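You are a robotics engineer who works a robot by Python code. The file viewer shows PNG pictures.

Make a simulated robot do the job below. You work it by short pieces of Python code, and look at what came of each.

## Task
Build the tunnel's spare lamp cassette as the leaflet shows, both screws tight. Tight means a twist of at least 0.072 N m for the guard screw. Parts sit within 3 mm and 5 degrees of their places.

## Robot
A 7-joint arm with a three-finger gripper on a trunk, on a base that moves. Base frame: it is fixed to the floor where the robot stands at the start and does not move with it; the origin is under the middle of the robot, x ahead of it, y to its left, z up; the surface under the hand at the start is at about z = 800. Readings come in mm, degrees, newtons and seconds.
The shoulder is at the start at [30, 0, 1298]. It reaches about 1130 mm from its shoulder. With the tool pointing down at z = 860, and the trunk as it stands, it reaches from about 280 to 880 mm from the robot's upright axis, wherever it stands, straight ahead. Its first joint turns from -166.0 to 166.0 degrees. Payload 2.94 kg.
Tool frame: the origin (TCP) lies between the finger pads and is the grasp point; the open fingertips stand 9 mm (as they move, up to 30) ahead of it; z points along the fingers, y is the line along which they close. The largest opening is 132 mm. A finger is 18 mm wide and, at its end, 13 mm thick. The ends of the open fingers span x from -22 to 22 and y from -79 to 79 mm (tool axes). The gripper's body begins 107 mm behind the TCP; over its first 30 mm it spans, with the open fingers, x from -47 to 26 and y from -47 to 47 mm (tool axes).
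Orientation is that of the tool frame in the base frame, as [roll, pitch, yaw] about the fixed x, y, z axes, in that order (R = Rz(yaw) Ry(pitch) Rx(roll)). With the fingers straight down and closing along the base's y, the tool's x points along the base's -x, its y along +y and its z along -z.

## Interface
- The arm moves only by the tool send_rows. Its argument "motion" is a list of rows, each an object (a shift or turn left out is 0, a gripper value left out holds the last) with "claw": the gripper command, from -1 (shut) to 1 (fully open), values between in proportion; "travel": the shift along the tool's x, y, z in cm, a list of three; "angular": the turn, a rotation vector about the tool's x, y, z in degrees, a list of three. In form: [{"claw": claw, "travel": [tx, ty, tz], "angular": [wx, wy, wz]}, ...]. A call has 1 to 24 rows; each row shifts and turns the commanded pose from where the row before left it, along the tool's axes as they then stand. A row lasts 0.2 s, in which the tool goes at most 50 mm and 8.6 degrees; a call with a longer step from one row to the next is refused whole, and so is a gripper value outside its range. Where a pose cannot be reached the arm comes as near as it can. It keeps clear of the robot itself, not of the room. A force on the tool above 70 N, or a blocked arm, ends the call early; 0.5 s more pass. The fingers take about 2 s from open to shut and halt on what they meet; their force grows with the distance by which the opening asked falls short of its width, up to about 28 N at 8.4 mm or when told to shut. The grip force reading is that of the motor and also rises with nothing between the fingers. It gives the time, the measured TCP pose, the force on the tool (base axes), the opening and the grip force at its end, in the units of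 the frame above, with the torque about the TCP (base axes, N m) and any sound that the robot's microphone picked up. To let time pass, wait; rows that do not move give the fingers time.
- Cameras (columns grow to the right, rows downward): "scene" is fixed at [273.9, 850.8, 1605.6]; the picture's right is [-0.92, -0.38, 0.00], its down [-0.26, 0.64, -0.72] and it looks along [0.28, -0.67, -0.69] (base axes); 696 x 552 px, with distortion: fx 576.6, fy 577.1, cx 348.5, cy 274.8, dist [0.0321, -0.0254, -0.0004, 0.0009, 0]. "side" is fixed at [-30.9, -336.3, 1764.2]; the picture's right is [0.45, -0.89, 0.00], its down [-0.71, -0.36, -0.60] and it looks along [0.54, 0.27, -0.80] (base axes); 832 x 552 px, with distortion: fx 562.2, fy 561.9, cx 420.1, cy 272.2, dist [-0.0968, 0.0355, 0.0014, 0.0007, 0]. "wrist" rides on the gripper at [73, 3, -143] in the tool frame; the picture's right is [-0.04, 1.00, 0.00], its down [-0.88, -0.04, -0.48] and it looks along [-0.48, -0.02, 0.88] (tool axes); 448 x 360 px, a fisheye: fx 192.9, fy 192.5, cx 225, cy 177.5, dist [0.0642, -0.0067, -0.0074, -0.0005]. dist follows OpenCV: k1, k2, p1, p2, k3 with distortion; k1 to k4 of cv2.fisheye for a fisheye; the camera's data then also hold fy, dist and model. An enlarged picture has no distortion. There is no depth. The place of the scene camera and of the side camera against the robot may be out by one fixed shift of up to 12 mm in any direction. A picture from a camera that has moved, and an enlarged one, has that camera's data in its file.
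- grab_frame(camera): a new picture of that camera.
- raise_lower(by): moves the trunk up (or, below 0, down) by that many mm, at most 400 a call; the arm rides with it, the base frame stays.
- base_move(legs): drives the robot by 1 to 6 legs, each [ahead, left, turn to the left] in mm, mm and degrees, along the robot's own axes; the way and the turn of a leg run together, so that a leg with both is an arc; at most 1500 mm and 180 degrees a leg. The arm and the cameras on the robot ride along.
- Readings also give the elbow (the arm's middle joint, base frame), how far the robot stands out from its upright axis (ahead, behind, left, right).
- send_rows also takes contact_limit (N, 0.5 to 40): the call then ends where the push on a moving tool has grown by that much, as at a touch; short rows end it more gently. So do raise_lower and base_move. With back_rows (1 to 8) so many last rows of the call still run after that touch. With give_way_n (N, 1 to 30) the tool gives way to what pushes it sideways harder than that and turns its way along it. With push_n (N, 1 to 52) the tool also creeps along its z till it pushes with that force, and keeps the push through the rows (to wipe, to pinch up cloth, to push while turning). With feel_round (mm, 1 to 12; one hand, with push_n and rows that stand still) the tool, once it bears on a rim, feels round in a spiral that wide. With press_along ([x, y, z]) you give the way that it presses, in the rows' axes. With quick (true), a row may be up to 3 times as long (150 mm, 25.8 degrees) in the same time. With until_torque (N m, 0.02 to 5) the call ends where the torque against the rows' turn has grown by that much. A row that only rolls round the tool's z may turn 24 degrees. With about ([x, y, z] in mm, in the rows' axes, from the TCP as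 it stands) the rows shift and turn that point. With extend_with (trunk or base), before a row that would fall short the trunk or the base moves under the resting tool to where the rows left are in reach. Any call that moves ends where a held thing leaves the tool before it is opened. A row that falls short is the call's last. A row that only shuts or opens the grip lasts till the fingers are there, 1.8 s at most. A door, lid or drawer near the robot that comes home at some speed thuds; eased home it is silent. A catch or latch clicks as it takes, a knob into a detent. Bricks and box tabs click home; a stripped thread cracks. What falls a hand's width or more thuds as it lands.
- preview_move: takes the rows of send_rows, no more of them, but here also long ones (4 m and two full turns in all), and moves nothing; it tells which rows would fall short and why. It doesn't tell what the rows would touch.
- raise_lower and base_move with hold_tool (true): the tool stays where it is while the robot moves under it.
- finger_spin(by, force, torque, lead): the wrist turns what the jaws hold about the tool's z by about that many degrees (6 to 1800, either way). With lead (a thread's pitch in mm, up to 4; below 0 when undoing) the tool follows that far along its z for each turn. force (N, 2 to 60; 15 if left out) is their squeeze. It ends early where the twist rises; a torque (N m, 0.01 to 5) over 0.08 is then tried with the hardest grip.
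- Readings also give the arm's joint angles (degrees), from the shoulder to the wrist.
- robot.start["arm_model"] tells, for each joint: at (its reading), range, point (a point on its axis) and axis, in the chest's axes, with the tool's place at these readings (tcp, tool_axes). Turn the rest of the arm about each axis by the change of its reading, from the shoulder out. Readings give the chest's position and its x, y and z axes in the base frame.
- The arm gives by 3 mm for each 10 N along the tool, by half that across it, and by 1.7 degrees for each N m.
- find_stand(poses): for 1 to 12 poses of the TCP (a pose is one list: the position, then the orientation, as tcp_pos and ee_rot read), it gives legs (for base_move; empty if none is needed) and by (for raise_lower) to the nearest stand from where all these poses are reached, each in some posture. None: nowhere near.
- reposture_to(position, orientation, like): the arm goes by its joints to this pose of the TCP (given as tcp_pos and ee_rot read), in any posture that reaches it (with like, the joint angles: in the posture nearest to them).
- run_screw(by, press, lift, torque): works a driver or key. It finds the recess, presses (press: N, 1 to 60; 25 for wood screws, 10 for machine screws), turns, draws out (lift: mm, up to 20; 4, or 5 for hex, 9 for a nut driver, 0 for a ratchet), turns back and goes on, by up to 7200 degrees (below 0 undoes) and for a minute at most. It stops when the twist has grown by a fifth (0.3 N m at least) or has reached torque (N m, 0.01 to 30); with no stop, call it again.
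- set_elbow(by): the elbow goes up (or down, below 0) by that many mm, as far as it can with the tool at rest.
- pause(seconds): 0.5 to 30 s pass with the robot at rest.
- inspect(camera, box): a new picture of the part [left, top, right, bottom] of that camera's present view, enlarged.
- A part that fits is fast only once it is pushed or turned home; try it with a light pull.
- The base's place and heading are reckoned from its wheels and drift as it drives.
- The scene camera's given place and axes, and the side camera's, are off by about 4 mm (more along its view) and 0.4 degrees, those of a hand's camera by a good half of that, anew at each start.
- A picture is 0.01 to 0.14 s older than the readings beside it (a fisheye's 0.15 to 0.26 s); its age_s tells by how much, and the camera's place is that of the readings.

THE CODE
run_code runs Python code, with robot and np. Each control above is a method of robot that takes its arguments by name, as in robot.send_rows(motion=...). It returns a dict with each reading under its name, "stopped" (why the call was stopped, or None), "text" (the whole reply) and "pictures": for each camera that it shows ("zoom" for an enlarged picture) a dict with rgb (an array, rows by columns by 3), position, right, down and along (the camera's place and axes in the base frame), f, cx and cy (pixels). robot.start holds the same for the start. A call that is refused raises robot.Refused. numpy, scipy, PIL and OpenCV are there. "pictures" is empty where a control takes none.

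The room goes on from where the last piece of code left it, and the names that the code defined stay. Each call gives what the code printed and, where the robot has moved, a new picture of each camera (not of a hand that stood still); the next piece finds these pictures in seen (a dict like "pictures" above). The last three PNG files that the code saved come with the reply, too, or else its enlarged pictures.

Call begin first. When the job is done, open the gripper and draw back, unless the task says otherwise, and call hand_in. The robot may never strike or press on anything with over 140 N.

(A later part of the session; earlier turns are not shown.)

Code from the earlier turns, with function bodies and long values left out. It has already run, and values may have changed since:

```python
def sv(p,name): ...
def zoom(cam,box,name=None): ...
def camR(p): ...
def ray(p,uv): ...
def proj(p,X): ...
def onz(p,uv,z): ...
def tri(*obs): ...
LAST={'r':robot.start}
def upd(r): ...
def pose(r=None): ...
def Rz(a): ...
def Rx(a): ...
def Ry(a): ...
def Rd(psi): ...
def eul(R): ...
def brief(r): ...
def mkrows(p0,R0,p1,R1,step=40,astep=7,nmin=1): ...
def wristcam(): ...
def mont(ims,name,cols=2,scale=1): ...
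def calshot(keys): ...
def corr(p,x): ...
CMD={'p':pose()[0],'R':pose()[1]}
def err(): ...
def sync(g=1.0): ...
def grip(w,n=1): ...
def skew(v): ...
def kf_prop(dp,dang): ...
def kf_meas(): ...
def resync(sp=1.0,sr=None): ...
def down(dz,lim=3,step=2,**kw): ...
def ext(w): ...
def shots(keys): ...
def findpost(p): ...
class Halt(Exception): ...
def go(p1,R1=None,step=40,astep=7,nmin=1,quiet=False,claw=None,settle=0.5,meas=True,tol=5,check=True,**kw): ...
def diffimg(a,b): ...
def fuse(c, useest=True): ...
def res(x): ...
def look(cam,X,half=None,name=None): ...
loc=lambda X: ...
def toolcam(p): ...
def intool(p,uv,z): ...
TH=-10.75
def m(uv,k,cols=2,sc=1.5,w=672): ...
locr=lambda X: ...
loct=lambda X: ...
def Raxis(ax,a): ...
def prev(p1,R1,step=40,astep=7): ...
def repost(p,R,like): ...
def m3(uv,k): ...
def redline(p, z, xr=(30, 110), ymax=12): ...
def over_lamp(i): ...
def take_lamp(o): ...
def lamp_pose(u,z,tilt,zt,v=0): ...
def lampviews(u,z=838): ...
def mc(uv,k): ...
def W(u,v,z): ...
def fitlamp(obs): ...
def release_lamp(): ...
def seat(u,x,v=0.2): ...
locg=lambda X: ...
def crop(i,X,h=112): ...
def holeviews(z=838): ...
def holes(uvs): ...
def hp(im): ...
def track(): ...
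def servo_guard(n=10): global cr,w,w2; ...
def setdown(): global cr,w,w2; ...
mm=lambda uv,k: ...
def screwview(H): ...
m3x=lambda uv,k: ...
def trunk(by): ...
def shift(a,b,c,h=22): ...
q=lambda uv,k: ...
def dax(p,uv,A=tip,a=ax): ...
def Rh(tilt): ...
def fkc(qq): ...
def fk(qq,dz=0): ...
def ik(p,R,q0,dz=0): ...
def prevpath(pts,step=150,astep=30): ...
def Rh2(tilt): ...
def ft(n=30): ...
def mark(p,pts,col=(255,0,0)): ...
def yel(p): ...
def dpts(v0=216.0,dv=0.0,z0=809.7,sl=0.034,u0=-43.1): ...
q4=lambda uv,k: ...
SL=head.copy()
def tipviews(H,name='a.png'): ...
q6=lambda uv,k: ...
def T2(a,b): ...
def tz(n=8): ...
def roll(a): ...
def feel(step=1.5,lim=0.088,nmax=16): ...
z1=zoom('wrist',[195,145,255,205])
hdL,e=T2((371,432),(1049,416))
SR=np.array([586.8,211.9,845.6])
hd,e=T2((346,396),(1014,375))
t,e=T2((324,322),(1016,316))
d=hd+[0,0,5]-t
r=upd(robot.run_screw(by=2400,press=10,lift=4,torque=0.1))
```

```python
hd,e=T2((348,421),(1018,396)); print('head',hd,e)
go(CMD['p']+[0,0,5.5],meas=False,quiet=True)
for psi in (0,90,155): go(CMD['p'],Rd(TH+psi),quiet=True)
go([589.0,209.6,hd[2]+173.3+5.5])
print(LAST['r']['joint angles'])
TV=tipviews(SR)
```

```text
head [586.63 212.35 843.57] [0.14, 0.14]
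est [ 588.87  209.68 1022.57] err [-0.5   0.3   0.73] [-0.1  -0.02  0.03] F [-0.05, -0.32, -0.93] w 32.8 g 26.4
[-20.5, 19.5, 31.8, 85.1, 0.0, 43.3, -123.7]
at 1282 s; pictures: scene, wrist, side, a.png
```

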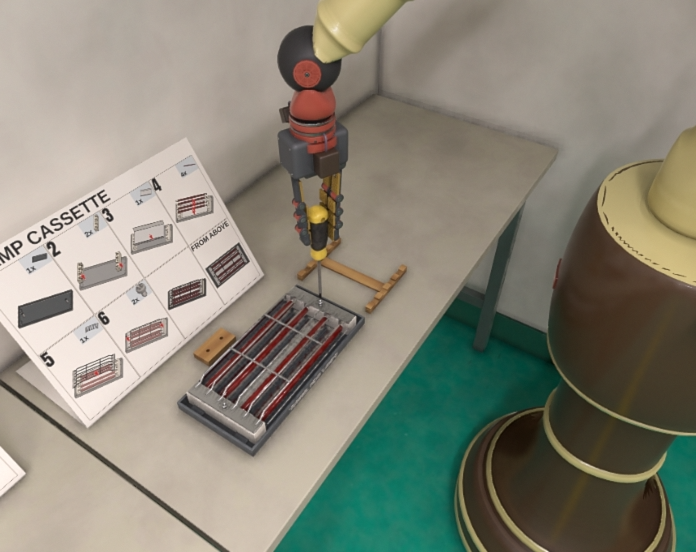

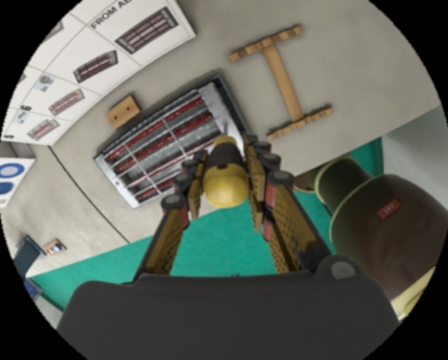

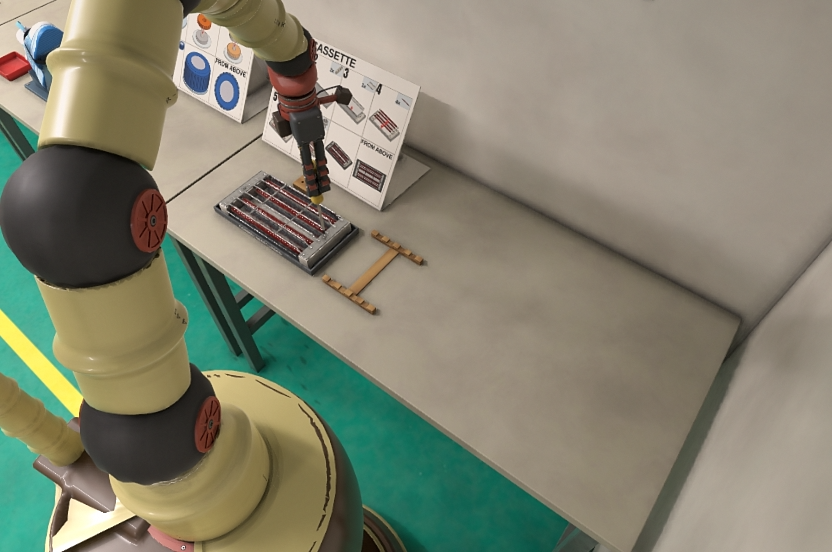

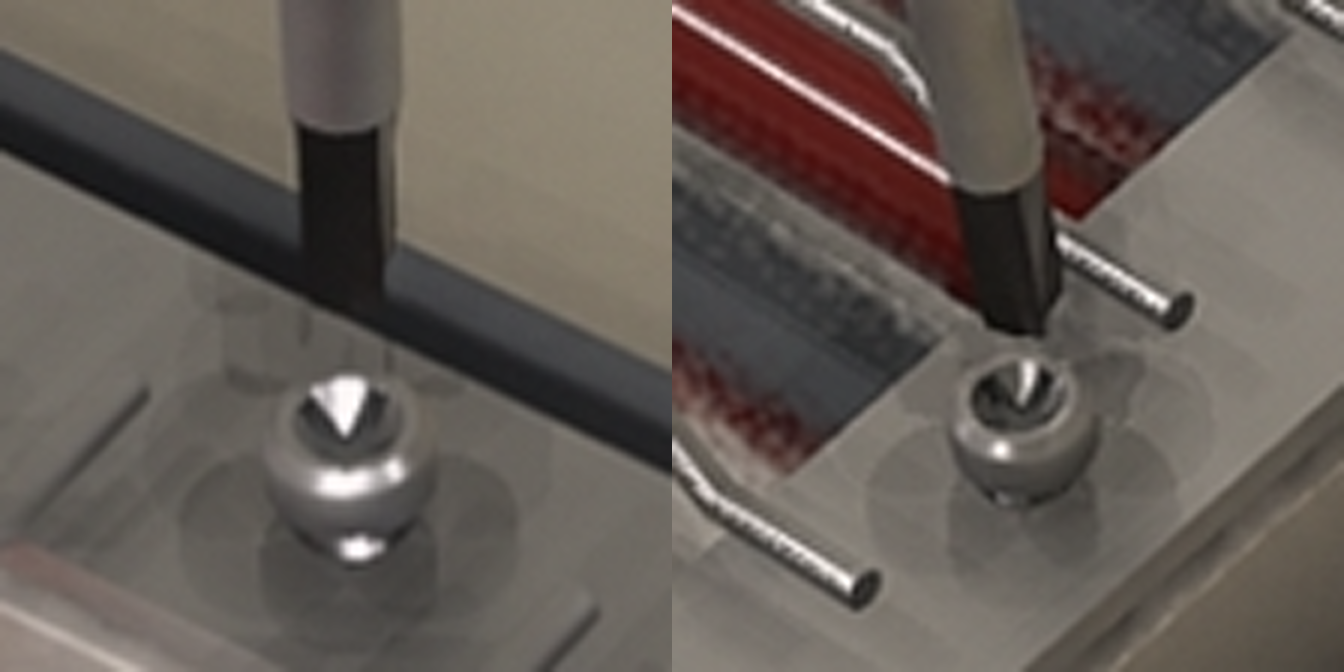

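```python
t,e=T2((347,318),(1023,334)); print('tip',t,e,t-hd)
d=hd+[0,0,5]-t; d[2]=0
if np.linalg.norm(d)>0.7: go(CMD['p']+d*0.7,meas=False)
r=upd(robot.run_screw(by=2400,press=10,lift=4,torque=0.1)); print(r['text'])
resync(1.0,0.2)
TV=tipviews(SR)
```

```text
tip [586.95 211.11 849.73] [0.03, 0.03] [ 0.32 -1.24  6.15]
est [ 588.64  210.55 1022.57] err [-0.84  0.25 -0.47] [-0.1  -0.02  0.03] F [0.43, -0.22, -0.64] w 32.8 g 26.3
t: 1334.5
tcp_pos: [585.0, 212.0, 1015.2]
ee_rot: [179.8, 0.8, 76.5]
force: [0.1, -0.6, -1.4]
wrist_torque: [0.01, -0.02, -0.01]
gripper_width: 31.9
grasp_force: 26.6
joint angles: [-21.1, 19.6, 32.5, 84.9, -1.0, 43.1, 125.4]
elbow: [288.3, 100.9, 1561.1]
trunk travel left (down, up): [-311.0, 229.0]
robot x, y, heading: [-1.4, 3.9, -0.1]
stands out: [649.0, 270.0, 309.0, 270.0]
chest position: [5.7, 3.0, 1245.8]
chest axes: [[1.0, 0.0, -0.0048], [0.0, 1.0, -0.0025], [0.0048, 0.0025, 1.0]]
turned: 739.0
at 1335 s; pictures: scene, wrist, side, a.png
```

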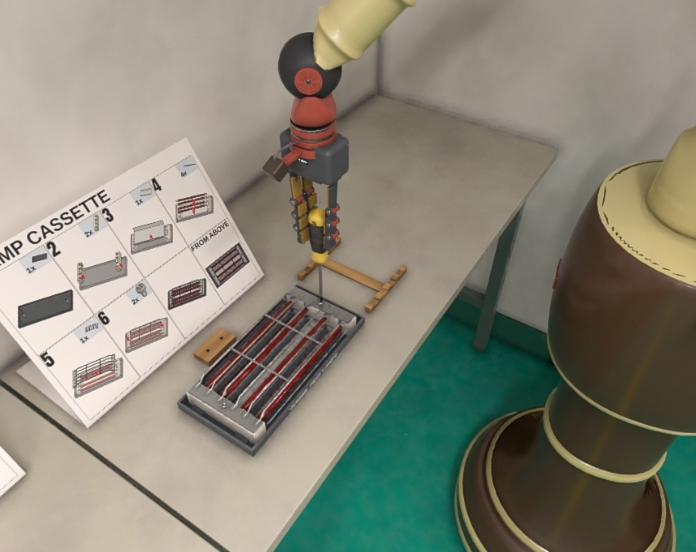

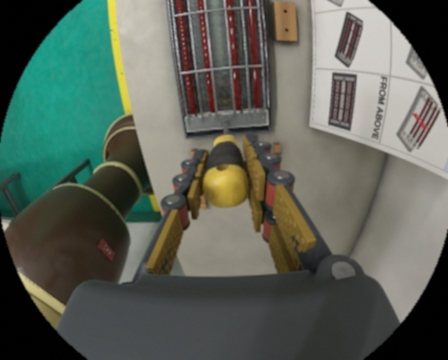

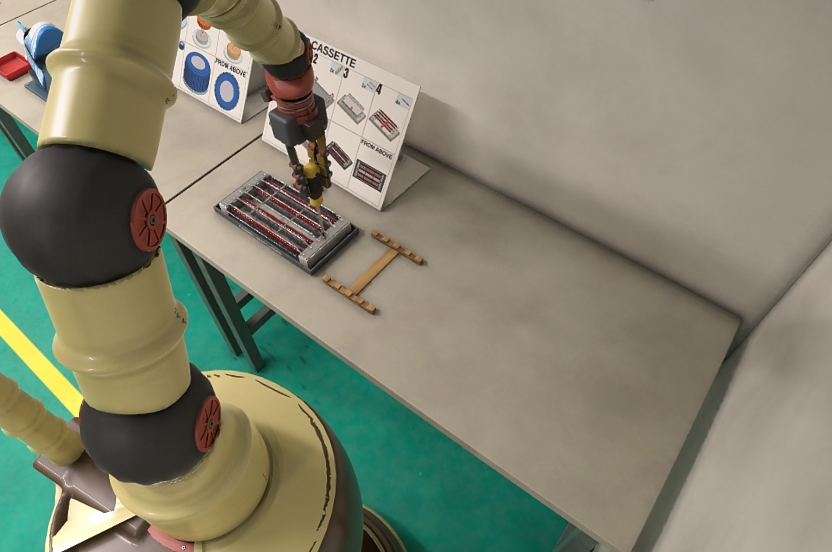

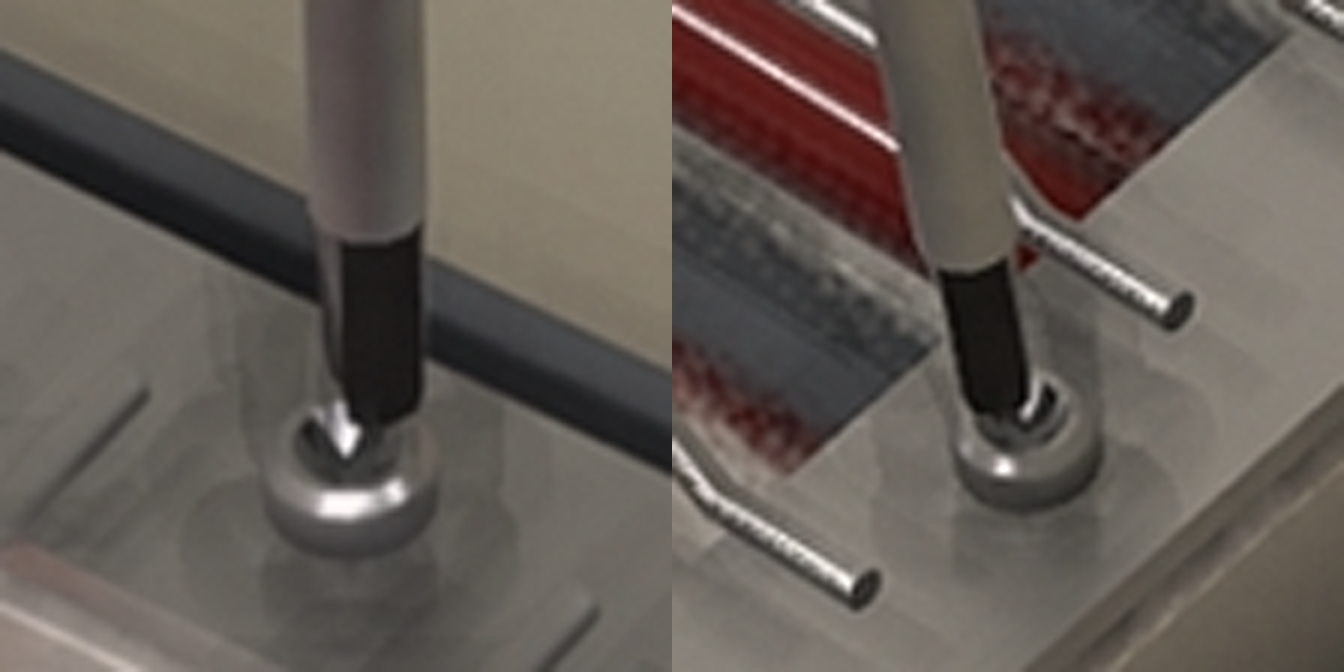

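```python
hd,e=T2((349,443),(1022,414)); print('head',hd,e)
go(CMD['p']+[0,0,5.5],meas=False,quiet=True)
z2=zoom('wrist',[195,145,255,205])
for psi in (0,90,155): go(CMD['p'],Rd(TH+psi),quiet=True)
go([588.8,210.3,hd[2]+173.3+6])
print(LAST['r']['joint angles'])
mont([z1,z2],'b.png',2,1.2)
TV=tipviews(SR)
```

```text
head [586.64 212.34 841.92] [0.14, 0.14]
est [ 588.77  210.19 1021.38] err [-0.1  -0.4   0.58] [-0.01  0.04 -0.1 ] F [-0.41, -0.19, -0.96] w 31.9 g 26.4
[-20.4, 19.2, 32.4, 84.7, 0.1, 43.1, -123.9]
at 1347 s; pictures: scene, wrist, side, b.png, a.png
```

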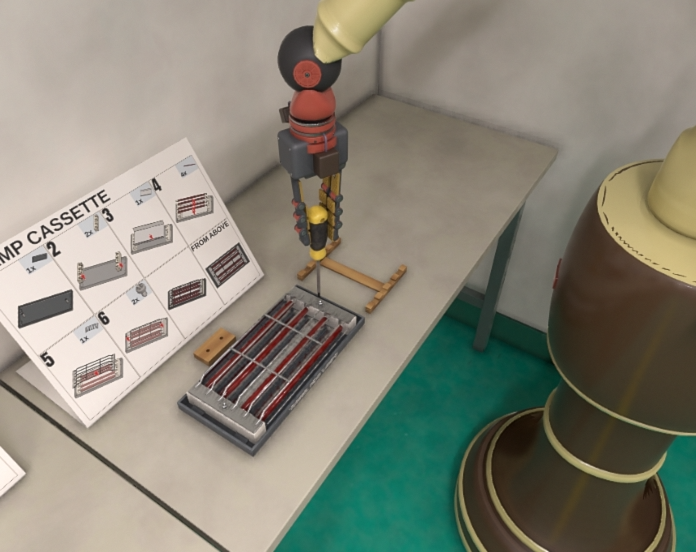

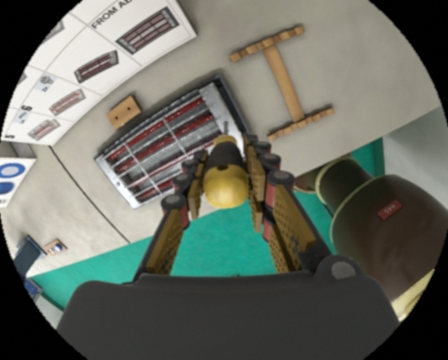

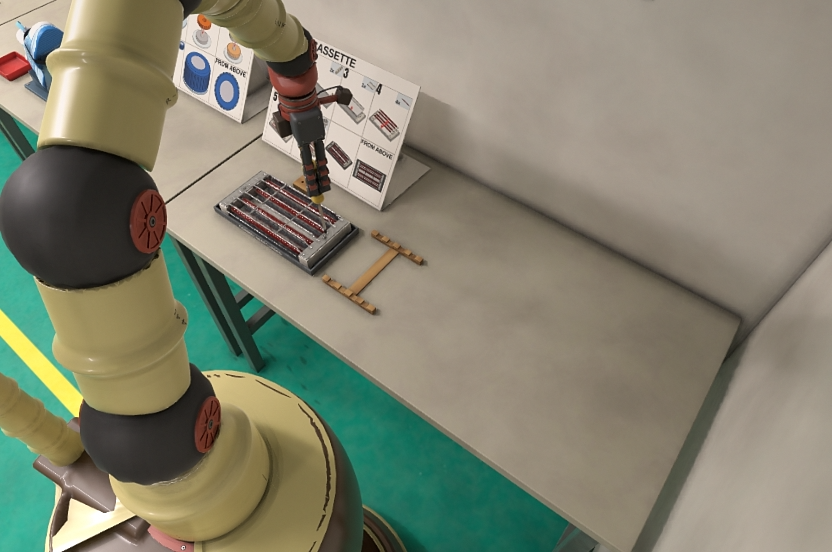

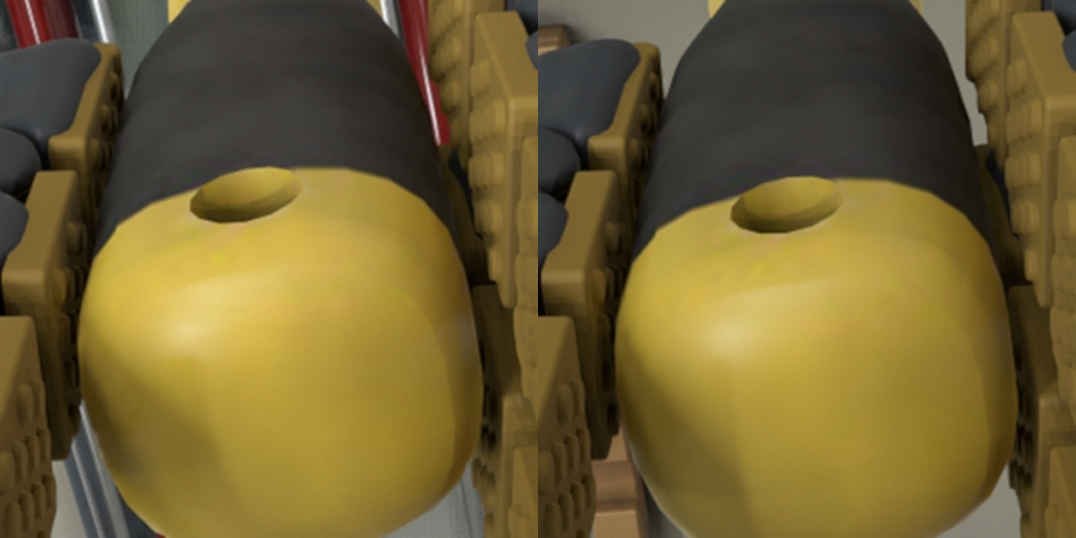

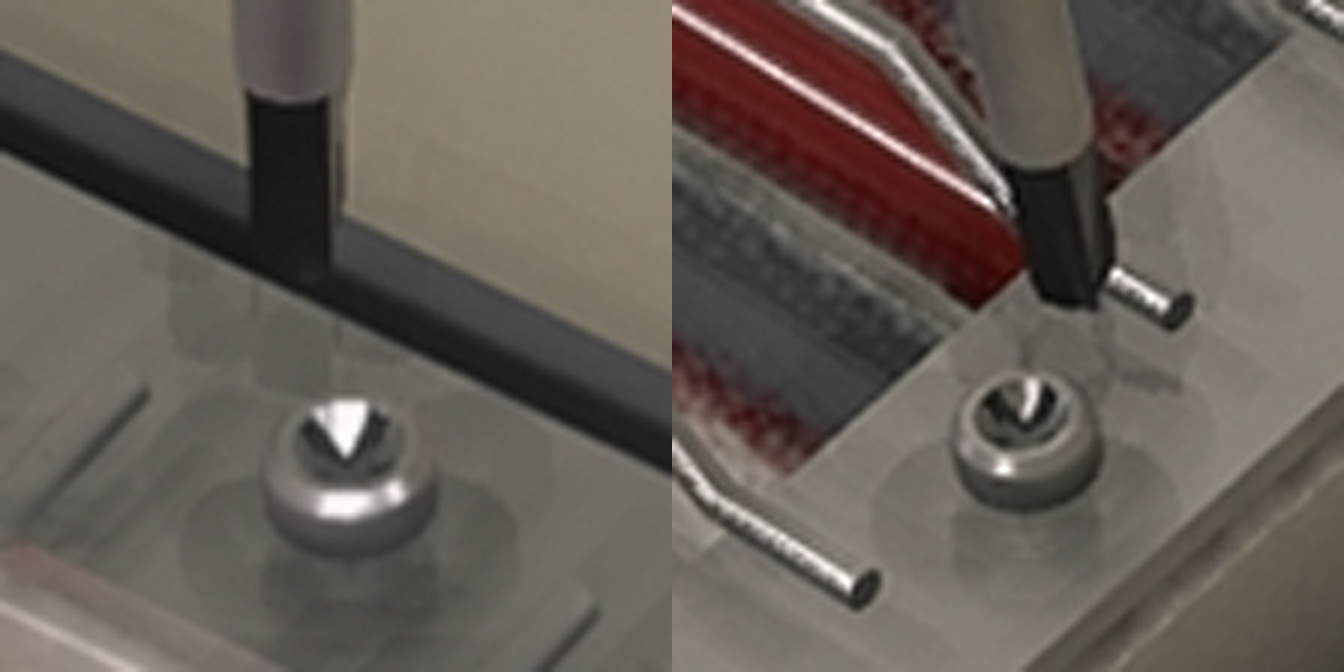

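```python
t,e=T2((297,286),(1080,307)); print('tip',t,e,t-hd, CMD['R'].T@(t-CMD['p']))
d=hd+[0,0,5]-t
go(CMD['p']+d,meas=False)
TV=tipviews(SR)
```

```text
tip [590.58 209.49 849.16] [0.13, 0.13] [ 3.94 -2.85  7.24] [  1.8   -0.41 172.21]
est [ 584.83  213.04 1019.14] err [ 0.77 -1.54  0.86] [ 0.02 -0.11 -0.08] F [-0.18, -0.21, -1.08] w 31.9 g 26.4
at 1348 s; pictures: scene, wrist, side, a.png
```

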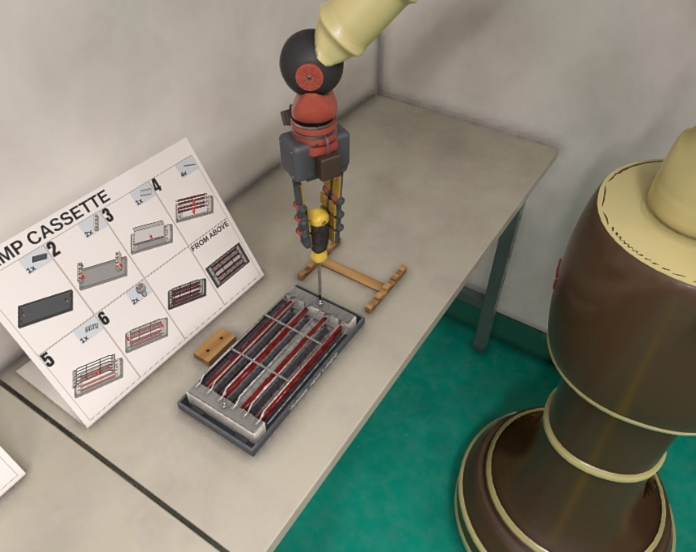

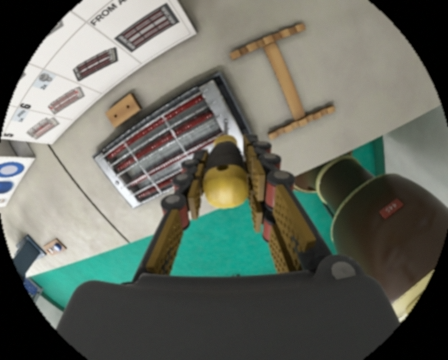

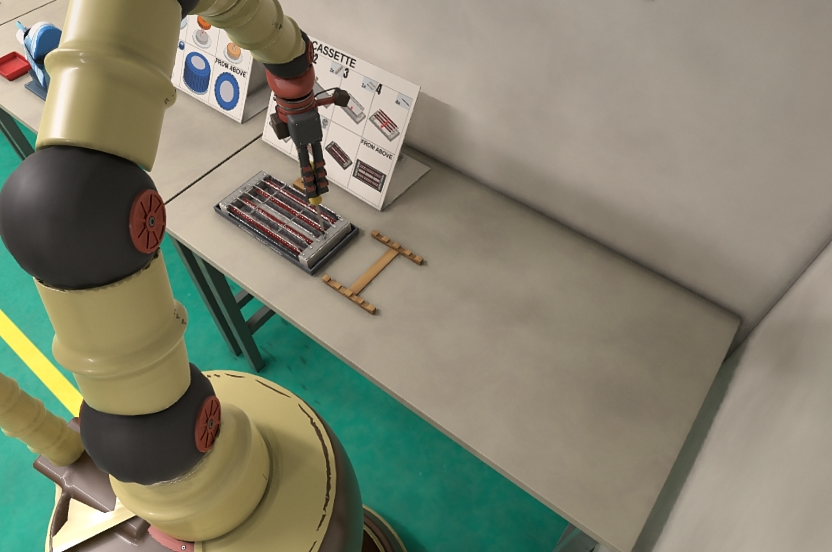

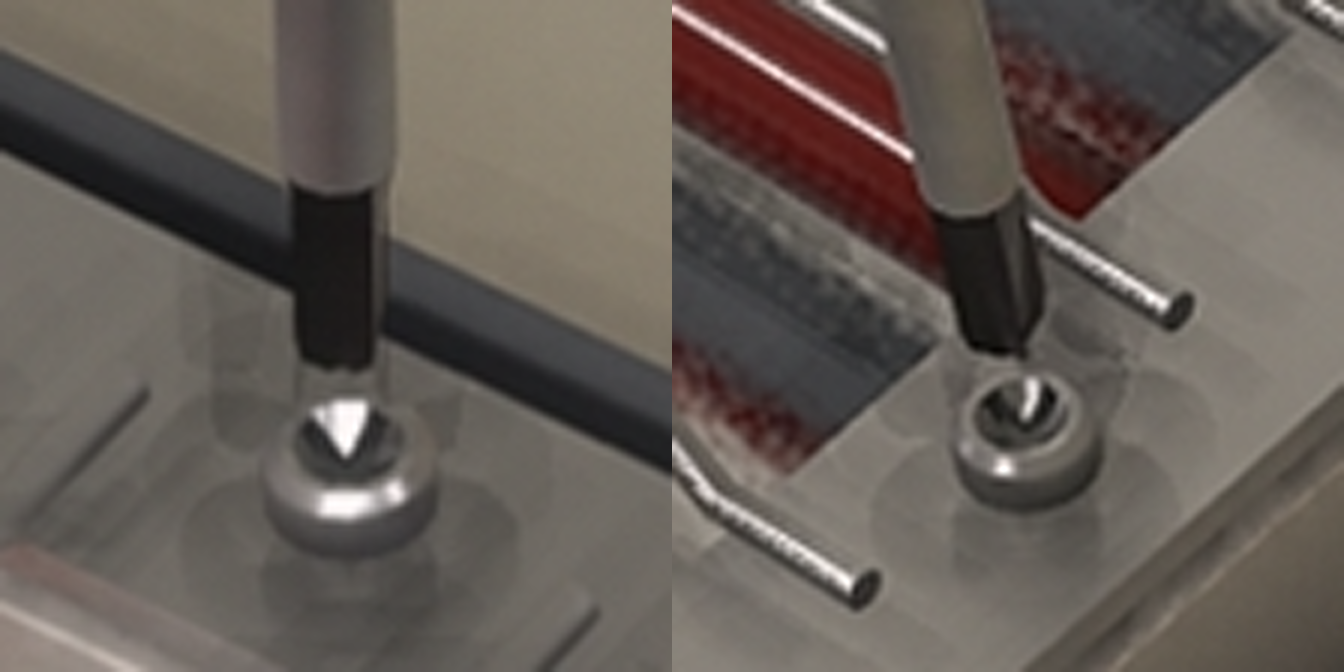

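```python
t,e=T2((340,370),(1007,352)); print('tip',t,e,t-hd)
r=upd(robot.run_screw(by=900,press=10,lift=4,torque=0.11)); print(r['text'])
resync(1.0,0.2)
TV=tipviews(SR)
```

```text
tip [586.8  212.56 847.42] [0.09, 0.09] [0.17 0.23 5.5 ]
t: 1378.8
tcp_pos: [587.3, 210.4, 1010.0]
ee_rot: [-179.8, 1.0, 93.0]
force: [-0.9, -0.4, 0.7]
wrist_torque: [-0.03, 0.03, 0.01]
gripper_width: 31.9
grasp_force: 25.5
joint angles: [-21.1, 20.1, 33.0, 84.3, -1.4, 42.7, 109.1]
elbow: [289.9, 100.2, 1558.1]
trunk travel left (down, up): [-311.0, 229.0]
robot x, y, heading: [-1.4, 3.9, -0.1]
stands out: [651.0, 270.0, 309.0, 270.0]
chest position: [6.4, 4.0, 1245.5]
chest axes: [[1.0, 0.0, -0.005], [0.0, 1.0, -0.0027], [0.005, 0.0027, 1.0]]
turned: 422.0
stopped: the twist has grown
at 1379 s; pictures: scene, wrist, side, a.png
```

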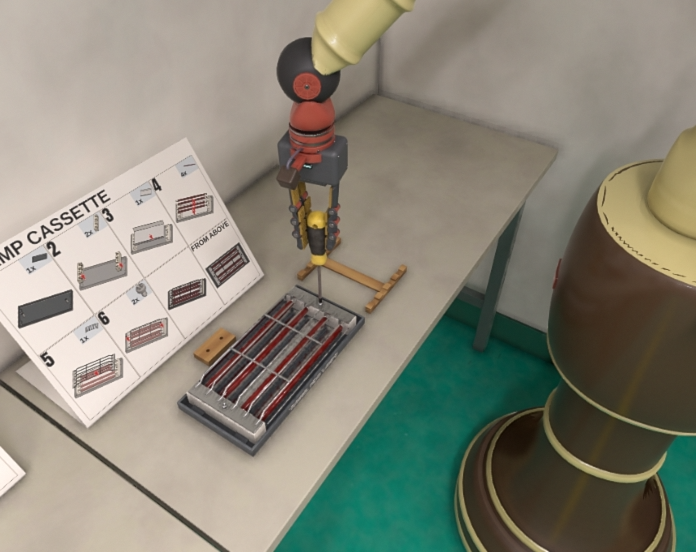

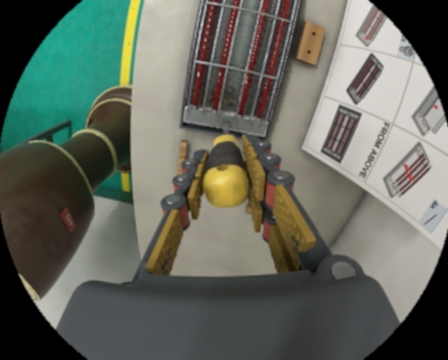

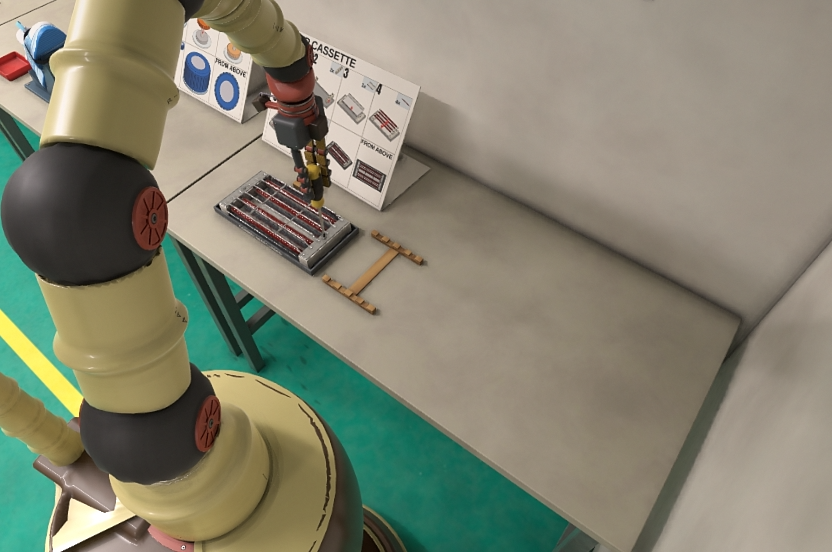

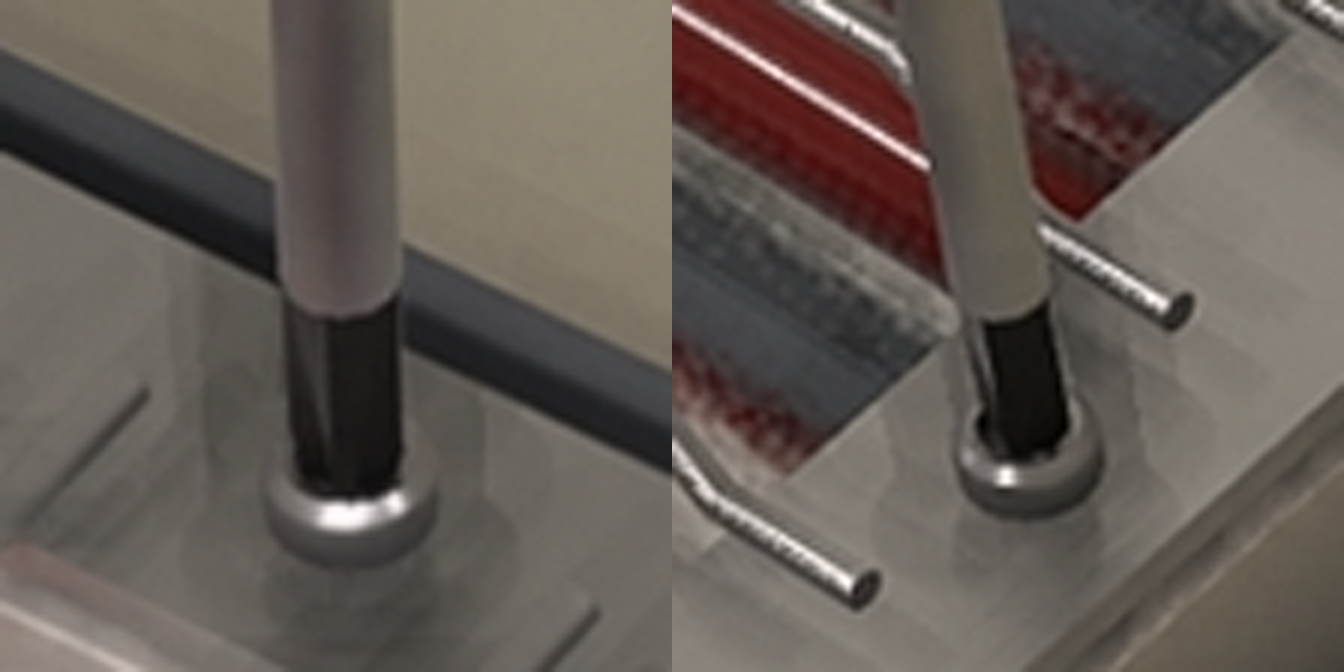

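```python
def press(F=8,n=10):
    r=upd(robot.pause(seconds=0.6))
    for i in range(n):
        if r['mean force'][2]>F: break
        r=trunk(-0.8)
    return r['mean force']
def slow(thr,n=24,st=0.5):
    j0=LAST['r']['joint angles'][6]
    r=upd(robot.send_rows(motion=[{'angular':[0,0,st]}]*n,until_torque=thr))
    print('thr',thr,'J7',j0,'->',r['joint angles'][6],'Tz',r['wrist_torque'][2],'F',r['force'],'|',r['stopped'],[l for l in r['text'].split('\n') if 'sound' in l or 'heard' in l])
    resync(1.0,0.2); return r
print(press(), tz(8))
for k in range(3):
    r=slow(0.085)
    if r['stopped']: break
    print(tz(4)); roll(-1.5); print(tz(4))
print(tz(6))
```

```text
[-1.07, -0.38, 8.02] (array([-0.01,  0.18, -0.02]), array([-1.18, -0.02,  8.19]), 109.2)
thr 0.085 J7 109.2 -> 117.4 Tz 0.07 F [-1.0, -0.3, -0.4] | stopped in row 20: the torque grew by the amount asked; the commanded pose is now the measured one []
(array([0.07, 0.07, 0.02]), array([-0.17,  0.38, -0.66]), 117.5)
at 1400 s; pictures: scene, wrist, side
```

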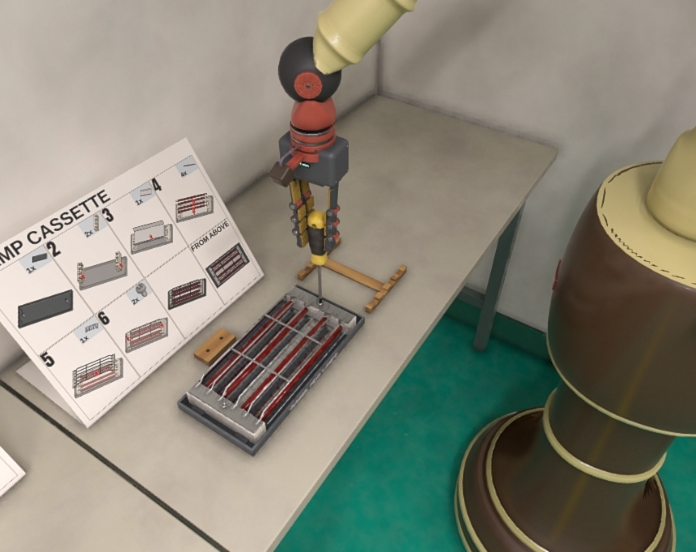

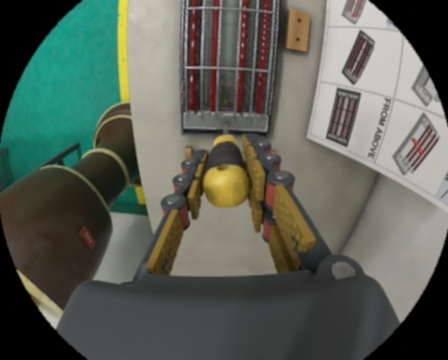

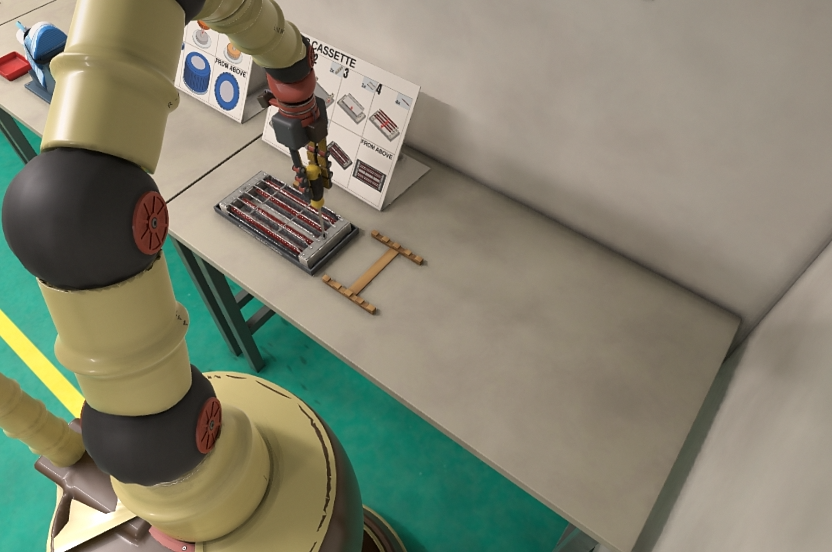

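```python
roll(-1.5)
print(press(9), tz(14))
r=slow(0.095,n=8,st=0.8)
print(tz(4))
TV=tipviews(SR)
```

```text
[-0.86, -0.07, 11.17] (array([-0.02,  0.11,  0.02]), array([-0.7 , -0.01, 10.86]), 115.9)
thr 0.095 J7 115.9 -> 118.6 Tz 0.05 F [-0.3, 0.0, -0.3] | stopped in row 5: the torque grew by the amount asked; the commanded pose is now the measured one []
(array([0.08, 0.05, 0.03]), array([-0.15,  0.29, -0.43]), 118.7)
at 1419 s; pictures: scene, wrist, side, a.png
```

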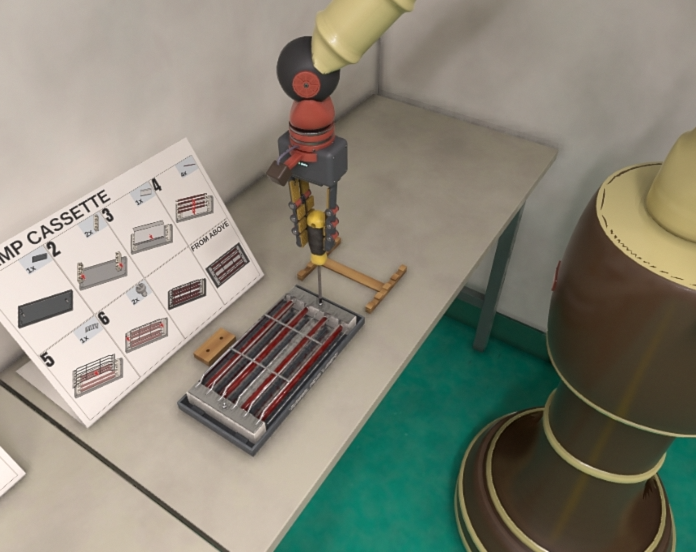

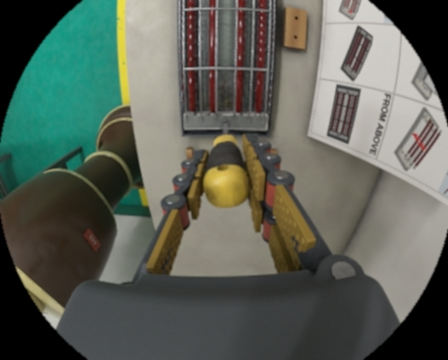

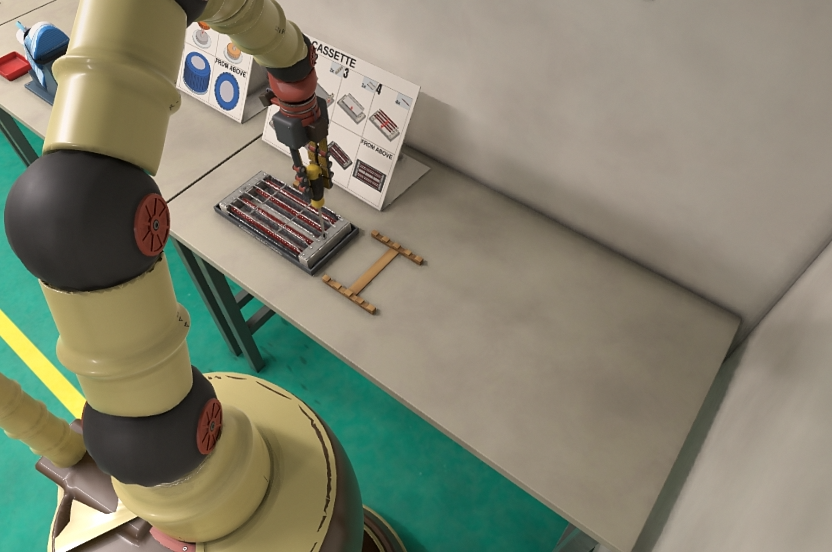

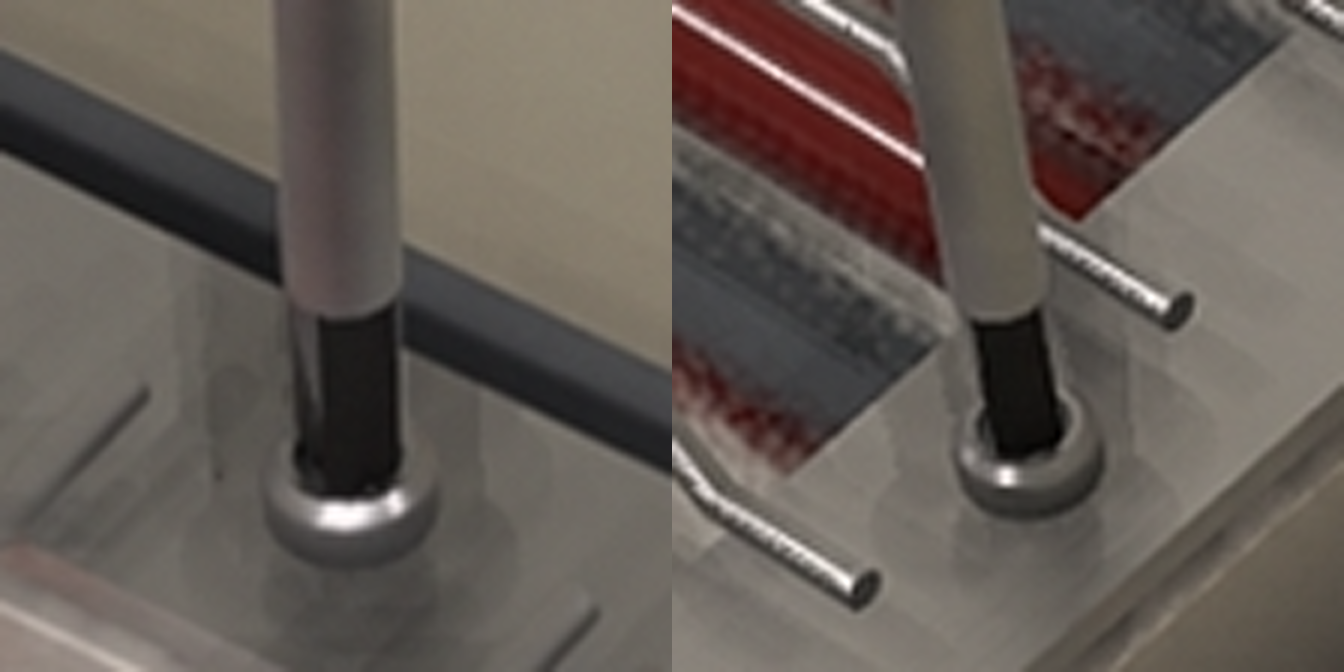

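```python
roll(-1.5); trunk(6); trunk(10); resync(1.0,0.2)
TV=tipviews(SR,'b.png')
go(CMD['p']+[0,0,35],quiet=True)
go(CMD['p'],Rd(TH),quiet=True); go(CMD['p'],Rd(TH+90),quiet=True)
ECC=np.array([1.8,-0.4,172.2]); Rn=Rd(TH+90)
go(hdL+[0,0,45]-Rn@ECC,Rn,step=25)
go(hdL+[0,0,7]-Rn@ECC,Rn,step=6,contact_limit=3)
TV=tipviews(SL)
```

```text
est [ 635.21  469.4  1058.47] err [ 1.45 -0.51 -0.65] [0.14 0.18 0.35] F [0.13, -0.18, -1.05] w 31.9 g 25.8
est [ 634.81  469.51 1020.66] err [ 0.45 -0.31 -0.25] [0.14 0.18 0.35] F [-0.23, 0.06, -0.75] w 31.9 g 25.6
at 1438 s; pictures: scene, wrist, side, b.png, a.png
```

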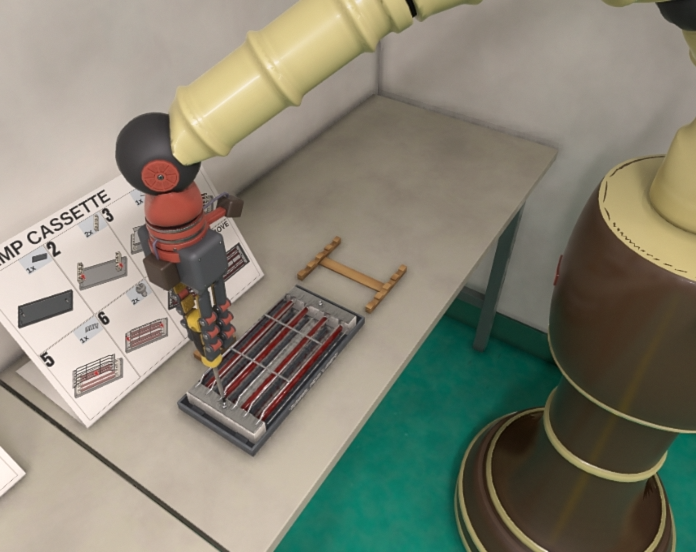

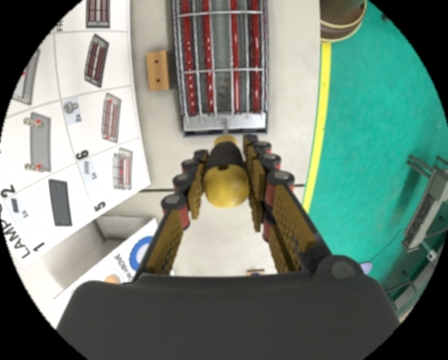

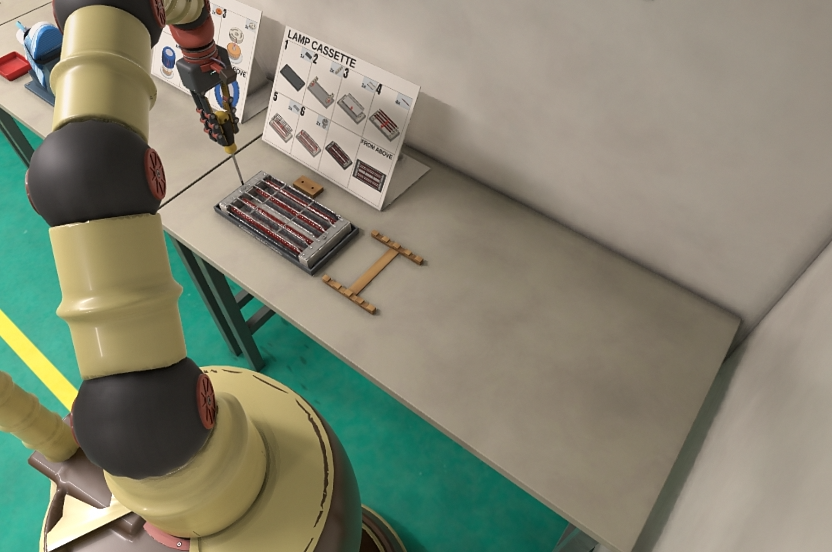

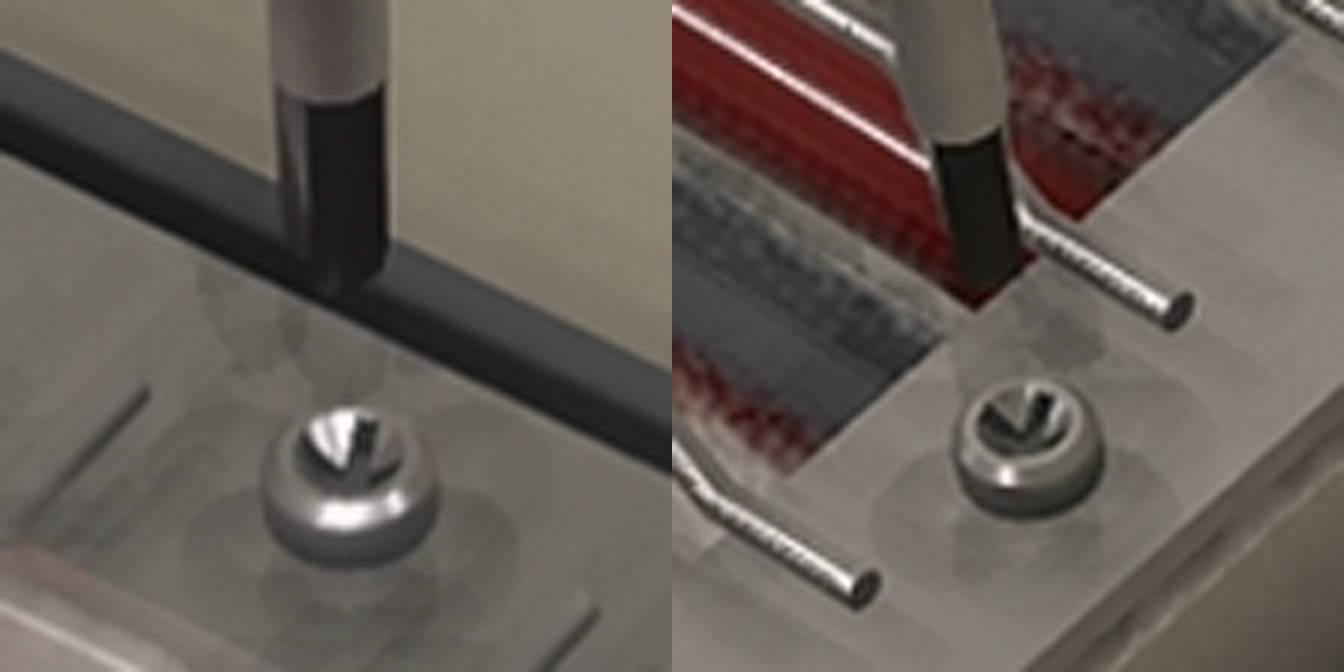

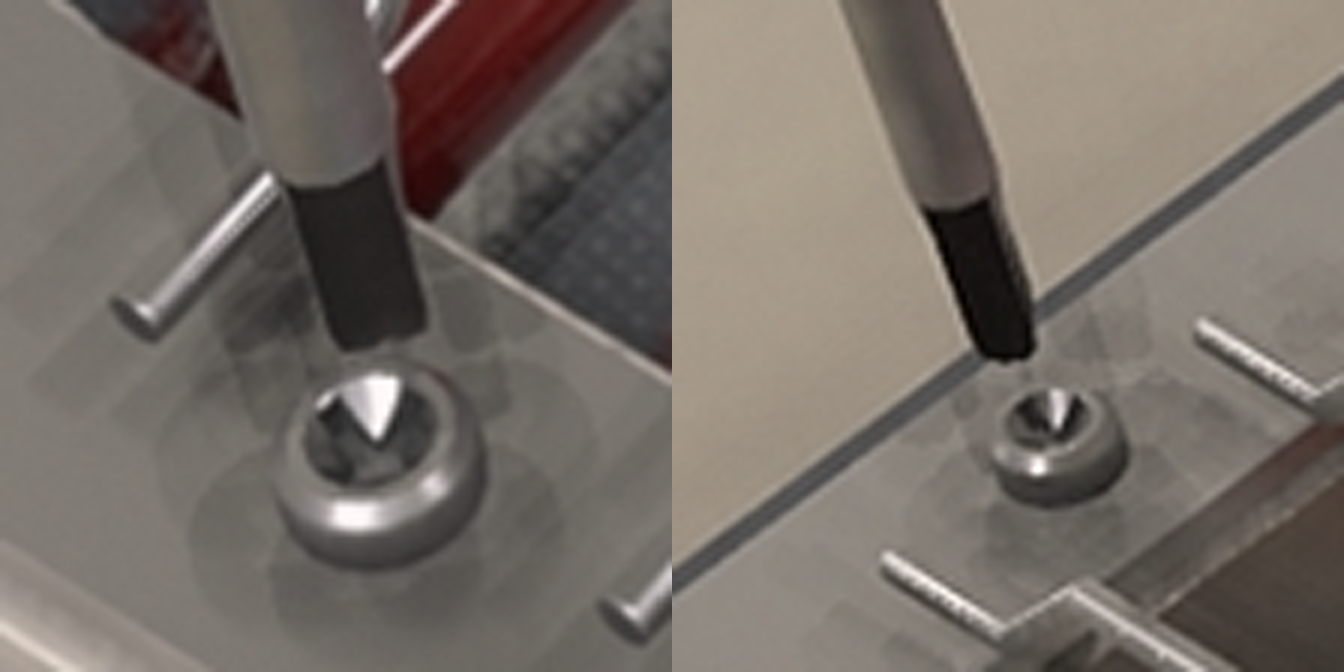

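```python
t,e=T2((388,345),(1009,358)); print('tip',t,e,t-hdL)
ECC=CMD['R'].T@(t-CMD['p']); print(ECC)
Rn=Rd(70.5)
go(hdL+[0,0,2.5]-Rn@ECC,Rn,meas=False,nmin=3)
for i in range(16):
    r=trunk(-0.8); print(round(CMD['p'][2],1),r['mean force'])
    if r['mean force'][2]>8.5: break
TV=tipviews(SL)
```

```text
tip [632.87 467.39 848.68] [0.27, 0.27] [-1.84 -0.38  7.14]
[  2.43   1.52 171.98]
est [ 636.96  469.56 1016.03] err [-1.46  0.14 -1.73] [0.03 0.09 0.1 ] F [0.17, -0.31, -0.68] w 31.9 g 25.9
1015.2 [-0.11, -0.27, -0.36]
1014.4 [-0.15, 0.34, -0.52]
1013.6 [0.26, 0.03, -0.72]
1012.8 [-0.14, 0.1, -0.42]
1012.0 [0.26, -0.17, -0.92]
1011.2 [0.06, 0.09, -1.15]
1010.4 [0.14, 0.13, -1.07]
1009.6 [-0.67, -0.24, -0.25]
1008.8 [-0.24, 0.01, 2.44]
1008.0 [-0.71, 0.26, 2.45]
1007.2 [-0.64, 0.42, 4.01]
1006.4 [-0.82, -0.13, 6.33]
1005.6 [-1.28, 0.07, 7.58]
1004.8 [-1.07, 0.1, 10.04]
at 1456 s; pictures: scene, wrist, side, a.png
```

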